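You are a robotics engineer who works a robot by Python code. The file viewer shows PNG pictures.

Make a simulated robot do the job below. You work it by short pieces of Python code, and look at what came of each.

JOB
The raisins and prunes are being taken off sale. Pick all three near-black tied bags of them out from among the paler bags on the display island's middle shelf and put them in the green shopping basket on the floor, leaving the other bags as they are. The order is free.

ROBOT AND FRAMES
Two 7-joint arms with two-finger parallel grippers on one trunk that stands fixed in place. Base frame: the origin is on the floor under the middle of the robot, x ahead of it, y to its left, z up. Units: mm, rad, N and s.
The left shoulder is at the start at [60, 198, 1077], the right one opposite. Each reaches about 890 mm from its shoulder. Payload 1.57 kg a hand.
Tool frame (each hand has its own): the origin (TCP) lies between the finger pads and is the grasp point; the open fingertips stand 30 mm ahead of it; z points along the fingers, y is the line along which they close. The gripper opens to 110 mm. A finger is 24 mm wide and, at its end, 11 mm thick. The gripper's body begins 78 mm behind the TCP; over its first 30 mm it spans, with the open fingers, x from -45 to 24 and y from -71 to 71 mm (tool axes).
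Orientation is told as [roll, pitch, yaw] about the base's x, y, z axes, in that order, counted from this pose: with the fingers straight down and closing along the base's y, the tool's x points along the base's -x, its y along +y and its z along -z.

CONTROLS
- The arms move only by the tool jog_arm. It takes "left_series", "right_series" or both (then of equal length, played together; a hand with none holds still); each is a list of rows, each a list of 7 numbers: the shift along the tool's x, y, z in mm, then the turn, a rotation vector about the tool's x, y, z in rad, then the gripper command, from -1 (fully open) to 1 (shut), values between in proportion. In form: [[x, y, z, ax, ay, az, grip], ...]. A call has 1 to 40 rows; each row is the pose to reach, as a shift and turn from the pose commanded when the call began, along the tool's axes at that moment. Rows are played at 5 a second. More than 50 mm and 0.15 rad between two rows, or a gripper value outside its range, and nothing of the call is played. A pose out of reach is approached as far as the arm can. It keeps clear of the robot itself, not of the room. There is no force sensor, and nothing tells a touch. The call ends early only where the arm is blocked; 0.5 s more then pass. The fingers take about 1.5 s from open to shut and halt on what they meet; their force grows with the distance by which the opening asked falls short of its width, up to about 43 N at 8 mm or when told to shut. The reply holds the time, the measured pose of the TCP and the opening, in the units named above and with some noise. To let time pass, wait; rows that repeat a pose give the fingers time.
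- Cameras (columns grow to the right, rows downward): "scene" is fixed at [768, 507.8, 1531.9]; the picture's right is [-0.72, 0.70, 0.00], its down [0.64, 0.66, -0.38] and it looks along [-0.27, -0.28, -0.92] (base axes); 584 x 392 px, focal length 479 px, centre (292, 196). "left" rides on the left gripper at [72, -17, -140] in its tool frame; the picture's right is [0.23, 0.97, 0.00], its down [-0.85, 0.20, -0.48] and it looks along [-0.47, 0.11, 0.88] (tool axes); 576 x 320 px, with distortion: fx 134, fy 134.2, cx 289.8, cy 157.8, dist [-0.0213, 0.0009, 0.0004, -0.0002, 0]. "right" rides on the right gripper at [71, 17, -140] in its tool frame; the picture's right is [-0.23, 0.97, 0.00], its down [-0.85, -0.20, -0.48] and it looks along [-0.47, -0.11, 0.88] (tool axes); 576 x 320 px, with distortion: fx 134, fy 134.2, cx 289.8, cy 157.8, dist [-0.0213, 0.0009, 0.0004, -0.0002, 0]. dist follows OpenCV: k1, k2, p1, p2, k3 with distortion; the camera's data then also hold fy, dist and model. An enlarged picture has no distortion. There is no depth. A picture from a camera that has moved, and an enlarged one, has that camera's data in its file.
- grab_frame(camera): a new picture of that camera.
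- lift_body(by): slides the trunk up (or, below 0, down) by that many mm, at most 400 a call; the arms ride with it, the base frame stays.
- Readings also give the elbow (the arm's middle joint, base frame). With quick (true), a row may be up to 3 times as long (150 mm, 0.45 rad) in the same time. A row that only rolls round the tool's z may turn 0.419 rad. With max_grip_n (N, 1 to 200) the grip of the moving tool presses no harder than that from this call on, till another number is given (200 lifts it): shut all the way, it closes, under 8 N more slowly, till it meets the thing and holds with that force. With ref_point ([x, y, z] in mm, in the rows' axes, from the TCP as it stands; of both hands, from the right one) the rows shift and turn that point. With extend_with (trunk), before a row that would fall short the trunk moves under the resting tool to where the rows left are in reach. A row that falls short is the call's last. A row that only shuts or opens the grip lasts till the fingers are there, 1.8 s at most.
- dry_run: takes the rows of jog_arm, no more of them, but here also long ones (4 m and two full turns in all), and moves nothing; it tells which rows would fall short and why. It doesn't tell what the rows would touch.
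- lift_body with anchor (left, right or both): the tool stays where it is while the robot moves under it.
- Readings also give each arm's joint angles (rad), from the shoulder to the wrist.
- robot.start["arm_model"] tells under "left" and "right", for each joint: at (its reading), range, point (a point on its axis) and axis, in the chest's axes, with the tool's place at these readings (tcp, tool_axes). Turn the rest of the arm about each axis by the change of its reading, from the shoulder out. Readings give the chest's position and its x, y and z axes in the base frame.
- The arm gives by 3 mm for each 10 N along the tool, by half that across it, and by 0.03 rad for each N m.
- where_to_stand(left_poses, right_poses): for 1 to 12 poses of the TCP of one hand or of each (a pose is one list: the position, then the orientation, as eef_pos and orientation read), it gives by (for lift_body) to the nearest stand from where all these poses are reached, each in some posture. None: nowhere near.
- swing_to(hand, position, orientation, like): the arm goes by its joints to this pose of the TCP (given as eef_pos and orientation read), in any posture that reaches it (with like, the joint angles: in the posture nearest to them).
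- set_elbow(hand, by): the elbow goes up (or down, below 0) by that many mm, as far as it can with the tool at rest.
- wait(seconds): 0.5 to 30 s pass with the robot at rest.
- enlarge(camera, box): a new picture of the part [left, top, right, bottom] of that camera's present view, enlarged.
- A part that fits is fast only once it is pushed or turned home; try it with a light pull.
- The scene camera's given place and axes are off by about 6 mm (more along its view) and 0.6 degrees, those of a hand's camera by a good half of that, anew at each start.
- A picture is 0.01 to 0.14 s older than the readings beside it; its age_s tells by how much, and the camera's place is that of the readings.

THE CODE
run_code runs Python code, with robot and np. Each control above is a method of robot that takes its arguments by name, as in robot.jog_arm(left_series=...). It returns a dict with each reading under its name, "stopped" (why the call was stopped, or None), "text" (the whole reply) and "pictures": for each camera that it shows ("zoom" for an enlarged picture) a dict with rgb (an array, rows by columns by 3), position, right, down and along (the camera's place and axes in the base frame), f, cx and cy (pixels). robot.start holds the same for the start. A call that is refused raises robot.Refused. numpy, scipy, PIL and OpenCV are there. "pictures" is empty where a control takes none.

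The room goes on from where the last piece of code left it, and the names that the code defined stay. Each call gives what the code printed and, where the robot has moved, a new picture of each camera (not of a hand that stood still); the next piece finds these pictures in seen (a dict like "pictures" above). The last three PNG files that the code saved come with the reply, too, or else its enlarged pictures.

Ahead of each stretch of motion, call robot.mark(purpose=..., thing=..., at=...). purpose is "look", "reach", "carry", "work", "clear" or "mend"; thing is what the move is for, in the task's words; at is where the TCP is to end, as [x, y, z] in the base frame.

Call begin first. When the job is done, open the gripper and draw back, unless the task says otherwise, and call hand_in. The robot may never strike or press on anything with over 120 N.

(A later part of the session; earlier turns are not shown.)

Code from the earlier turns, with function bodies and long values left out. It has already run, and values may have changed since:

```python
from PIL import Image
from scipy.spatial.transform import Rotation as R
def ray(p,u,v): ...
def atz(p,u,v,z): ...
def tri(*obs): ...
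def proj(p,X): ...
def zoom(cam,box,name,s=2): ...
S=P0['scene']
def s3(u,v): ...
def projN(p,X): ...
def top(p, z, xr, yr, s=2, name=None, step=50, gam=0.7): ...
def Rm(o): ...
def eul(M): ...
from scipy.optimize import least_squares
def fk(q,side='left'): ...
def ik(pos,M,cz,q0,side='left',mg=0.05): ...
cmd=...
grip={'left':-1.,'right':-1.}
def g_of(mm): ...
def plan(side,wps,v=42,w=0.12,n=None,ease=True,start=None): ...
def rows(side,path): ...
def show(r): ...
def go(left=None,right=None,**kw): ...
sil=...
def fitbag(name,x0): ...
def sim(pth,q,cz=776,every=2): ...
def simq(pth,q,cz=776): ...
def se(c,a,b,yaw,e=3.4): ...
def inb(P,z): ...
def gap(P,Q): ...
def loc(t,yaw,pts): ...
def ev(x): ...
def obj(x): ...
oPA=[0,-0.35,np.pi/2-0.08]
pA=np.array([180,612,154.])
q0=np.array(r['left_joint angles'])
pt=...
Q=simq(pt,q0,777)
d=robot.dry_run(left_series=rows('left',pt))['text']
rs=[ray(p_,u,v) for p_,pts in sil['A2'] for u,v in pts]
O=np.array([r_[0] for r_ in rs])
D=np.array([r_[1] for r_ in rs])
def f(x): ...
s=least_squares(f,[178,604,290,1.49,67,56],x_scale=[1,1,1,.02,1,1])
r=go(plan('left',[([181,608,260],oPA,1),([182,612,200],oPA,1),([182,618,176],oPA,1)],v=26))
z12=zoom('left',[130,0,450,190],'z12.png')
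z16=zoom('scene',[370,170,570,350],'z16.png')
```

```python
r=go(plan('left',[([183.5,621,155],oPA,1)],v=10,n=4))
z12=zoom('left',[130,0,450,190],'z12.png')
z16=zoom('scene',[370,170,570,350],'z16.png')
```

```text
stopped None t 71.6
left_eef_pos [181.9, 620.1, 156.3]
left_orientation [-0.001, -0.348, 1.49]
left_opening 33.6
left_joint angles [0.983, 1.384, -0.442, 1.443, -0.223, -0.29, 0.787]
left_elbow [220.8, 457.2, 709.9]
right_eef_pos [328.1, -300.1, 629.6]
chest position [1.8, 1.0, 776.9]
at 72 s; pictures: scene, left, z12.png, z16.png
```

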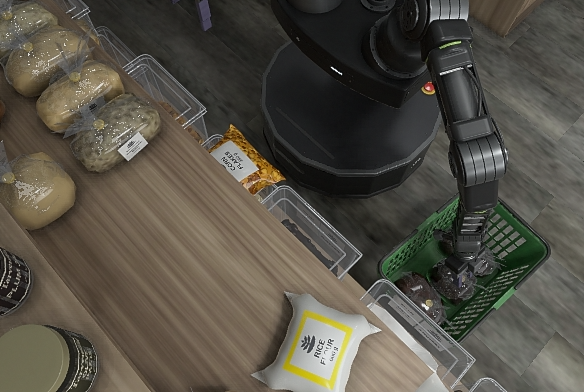

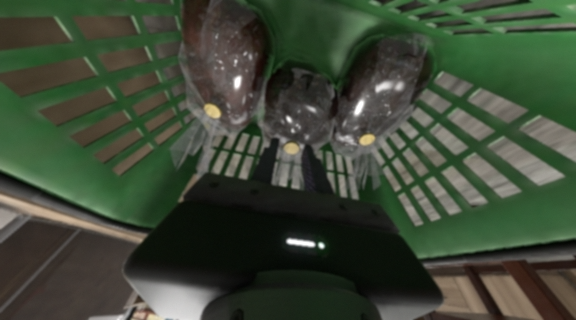

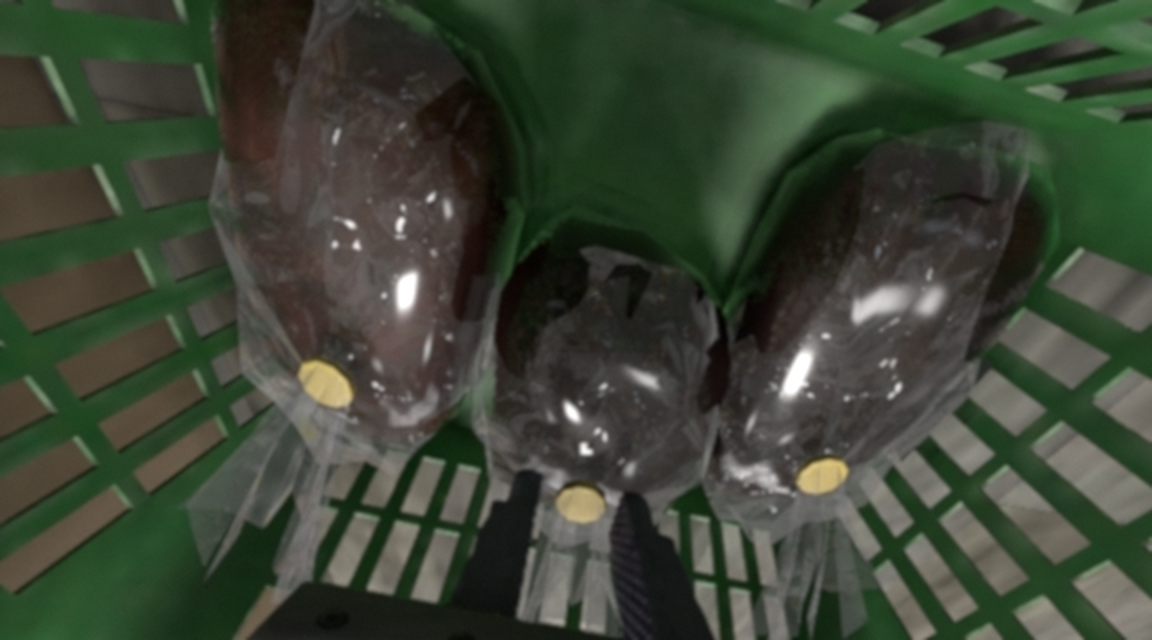

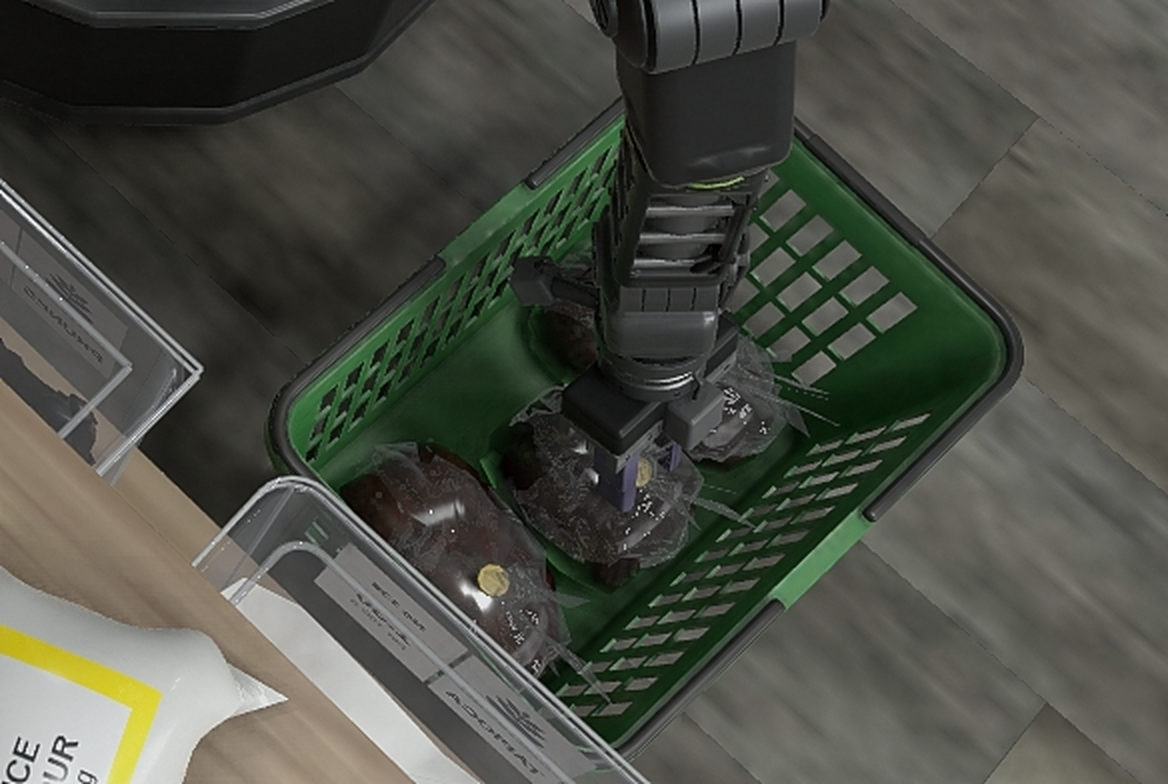

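```python
robot.mark(purpose='clear',thing='last near-black bag, left in the green basket',at=[185,590,440])
p0,M0=cmd['left'];g75=g_of(75);op=[(p0.copy(),M0.copy(),g75)];grip['left']=g75
pt=plan('left',[([183,602,225],oPA,g75),([184,594,300],oPA,-0.7),([185,590,440],oPA,-1)],v=38)
r=go(op+pt)
z12=zoom('left',[150,0,450,170],'z12.png')
S3=robot.grab_frame(camera='scene')['pictures']['scene']
I=Image.new('RGB',(584*2,392));I.paste(Image.fromarray(S['rgb']),(0,0));I.paste(Image.fromarray(S3['rgb']),(584,0));I.resize((1752,588),Image.LANCZOS).save('cmp.png')
z16=zoom('scene',[350,160,584,392],'tmp0.png')
a=top(S,232,(-100,500),(380,880),1.4);b=top(z16,232,(-100,500),(380,880),1.4)
I=Image.new('RGB',(a.width*2,a.height));I.paste(a,(0,0));I.paste(b,(a.width,0));I.save('t7.png')
Image.open('z12.png').save('z12b.png');Image.open('cmp.png').save('cmp2.png')
```

```text
stopped None t 75.2
left_eef_pos [183.3, 588.5, 441.2]
left_orientation [-0.002, -0.351, 1.487]
left_opening 108.2
left_joint angles [0.609, 0.457, -0.677, 2.243, -0.257, -0.14, 0.613]
left_elbow [179.3, 393.1, 987.9]
right_eef_pos [328.0, -300.2, 629.5]
chest position [1.8, 0.8, 776.8]
at 75 s; pictures: scene, left, t7.png, z12b.png, cmp2.png
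```

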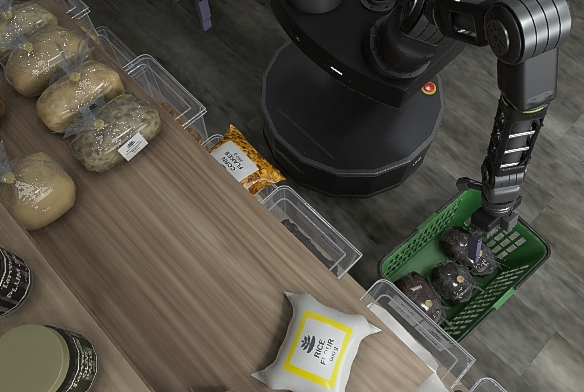

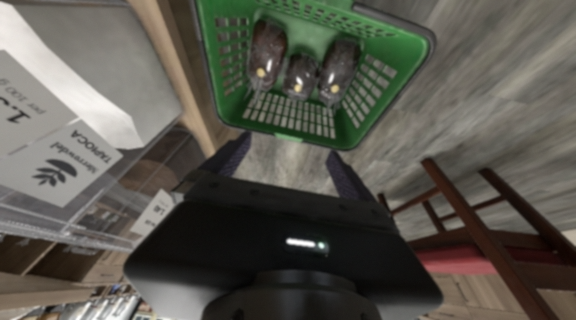

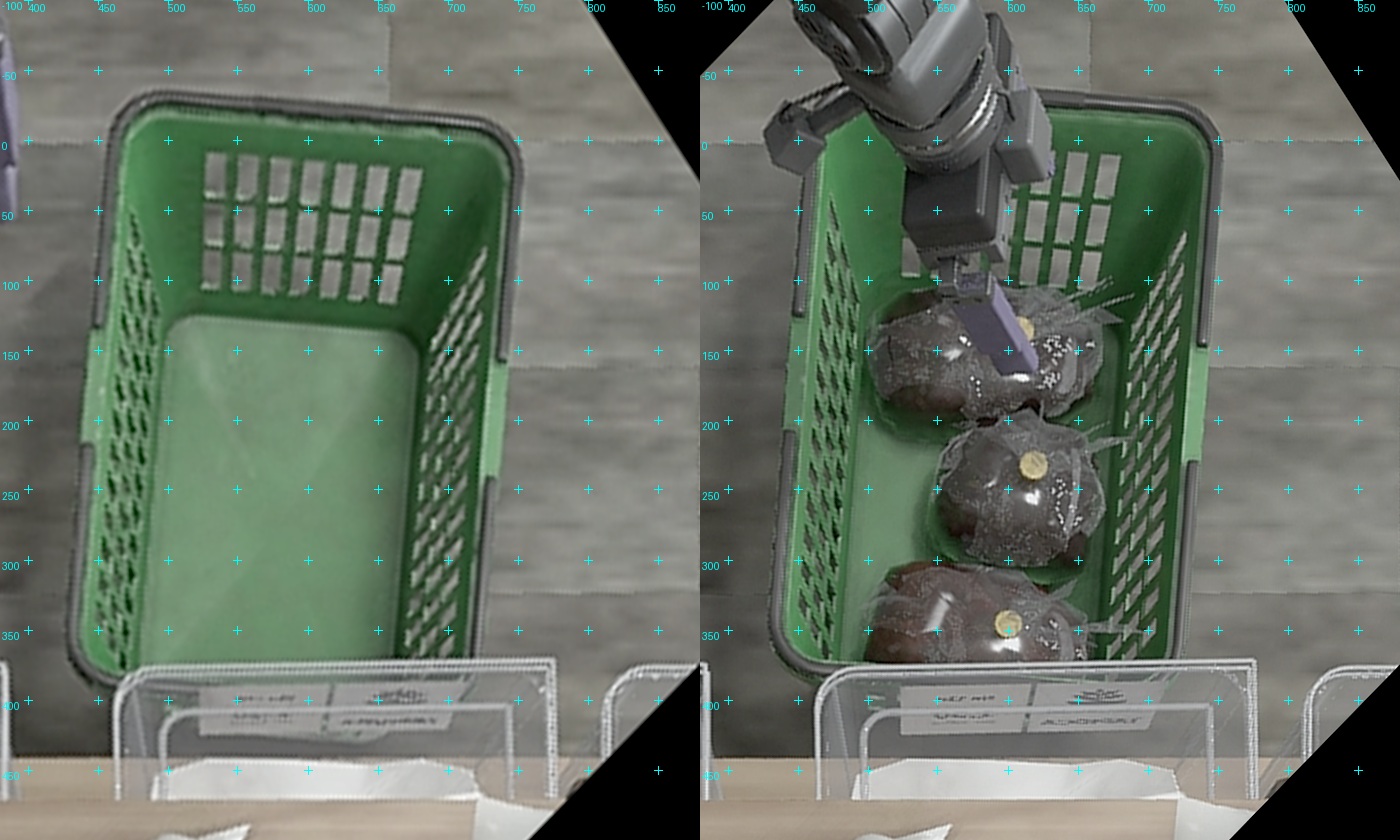

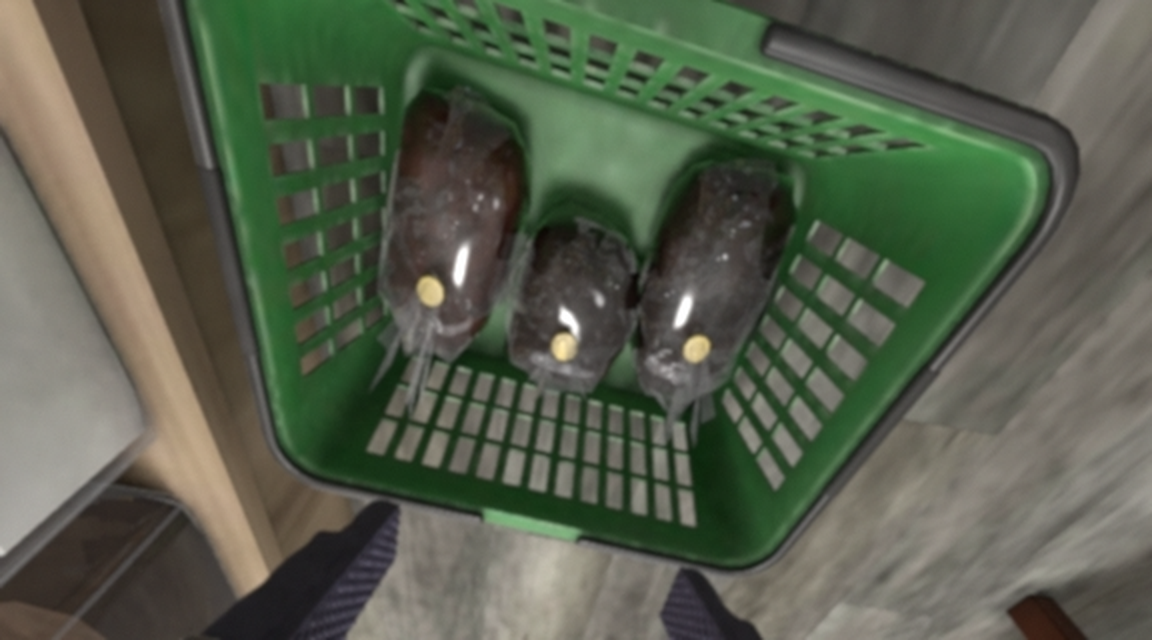

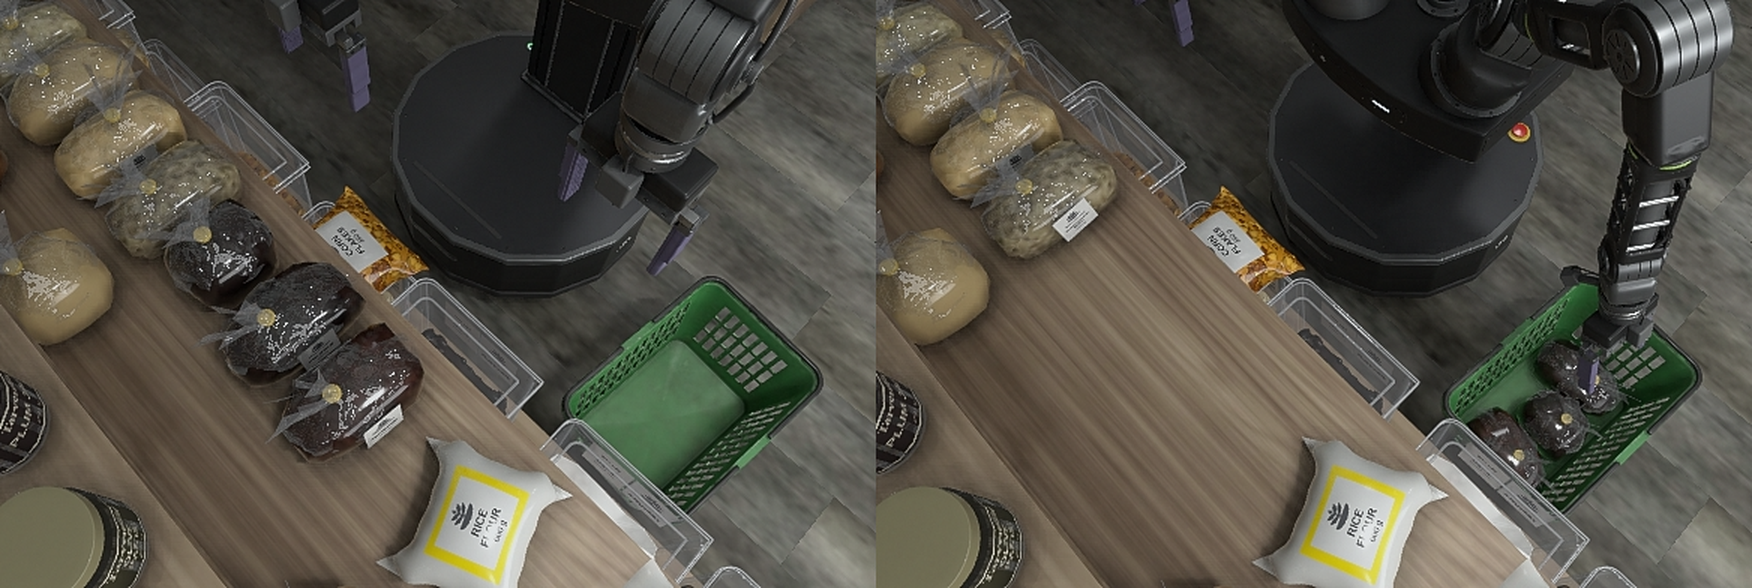

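Request:
hand_in()

```text
Handed in.
```

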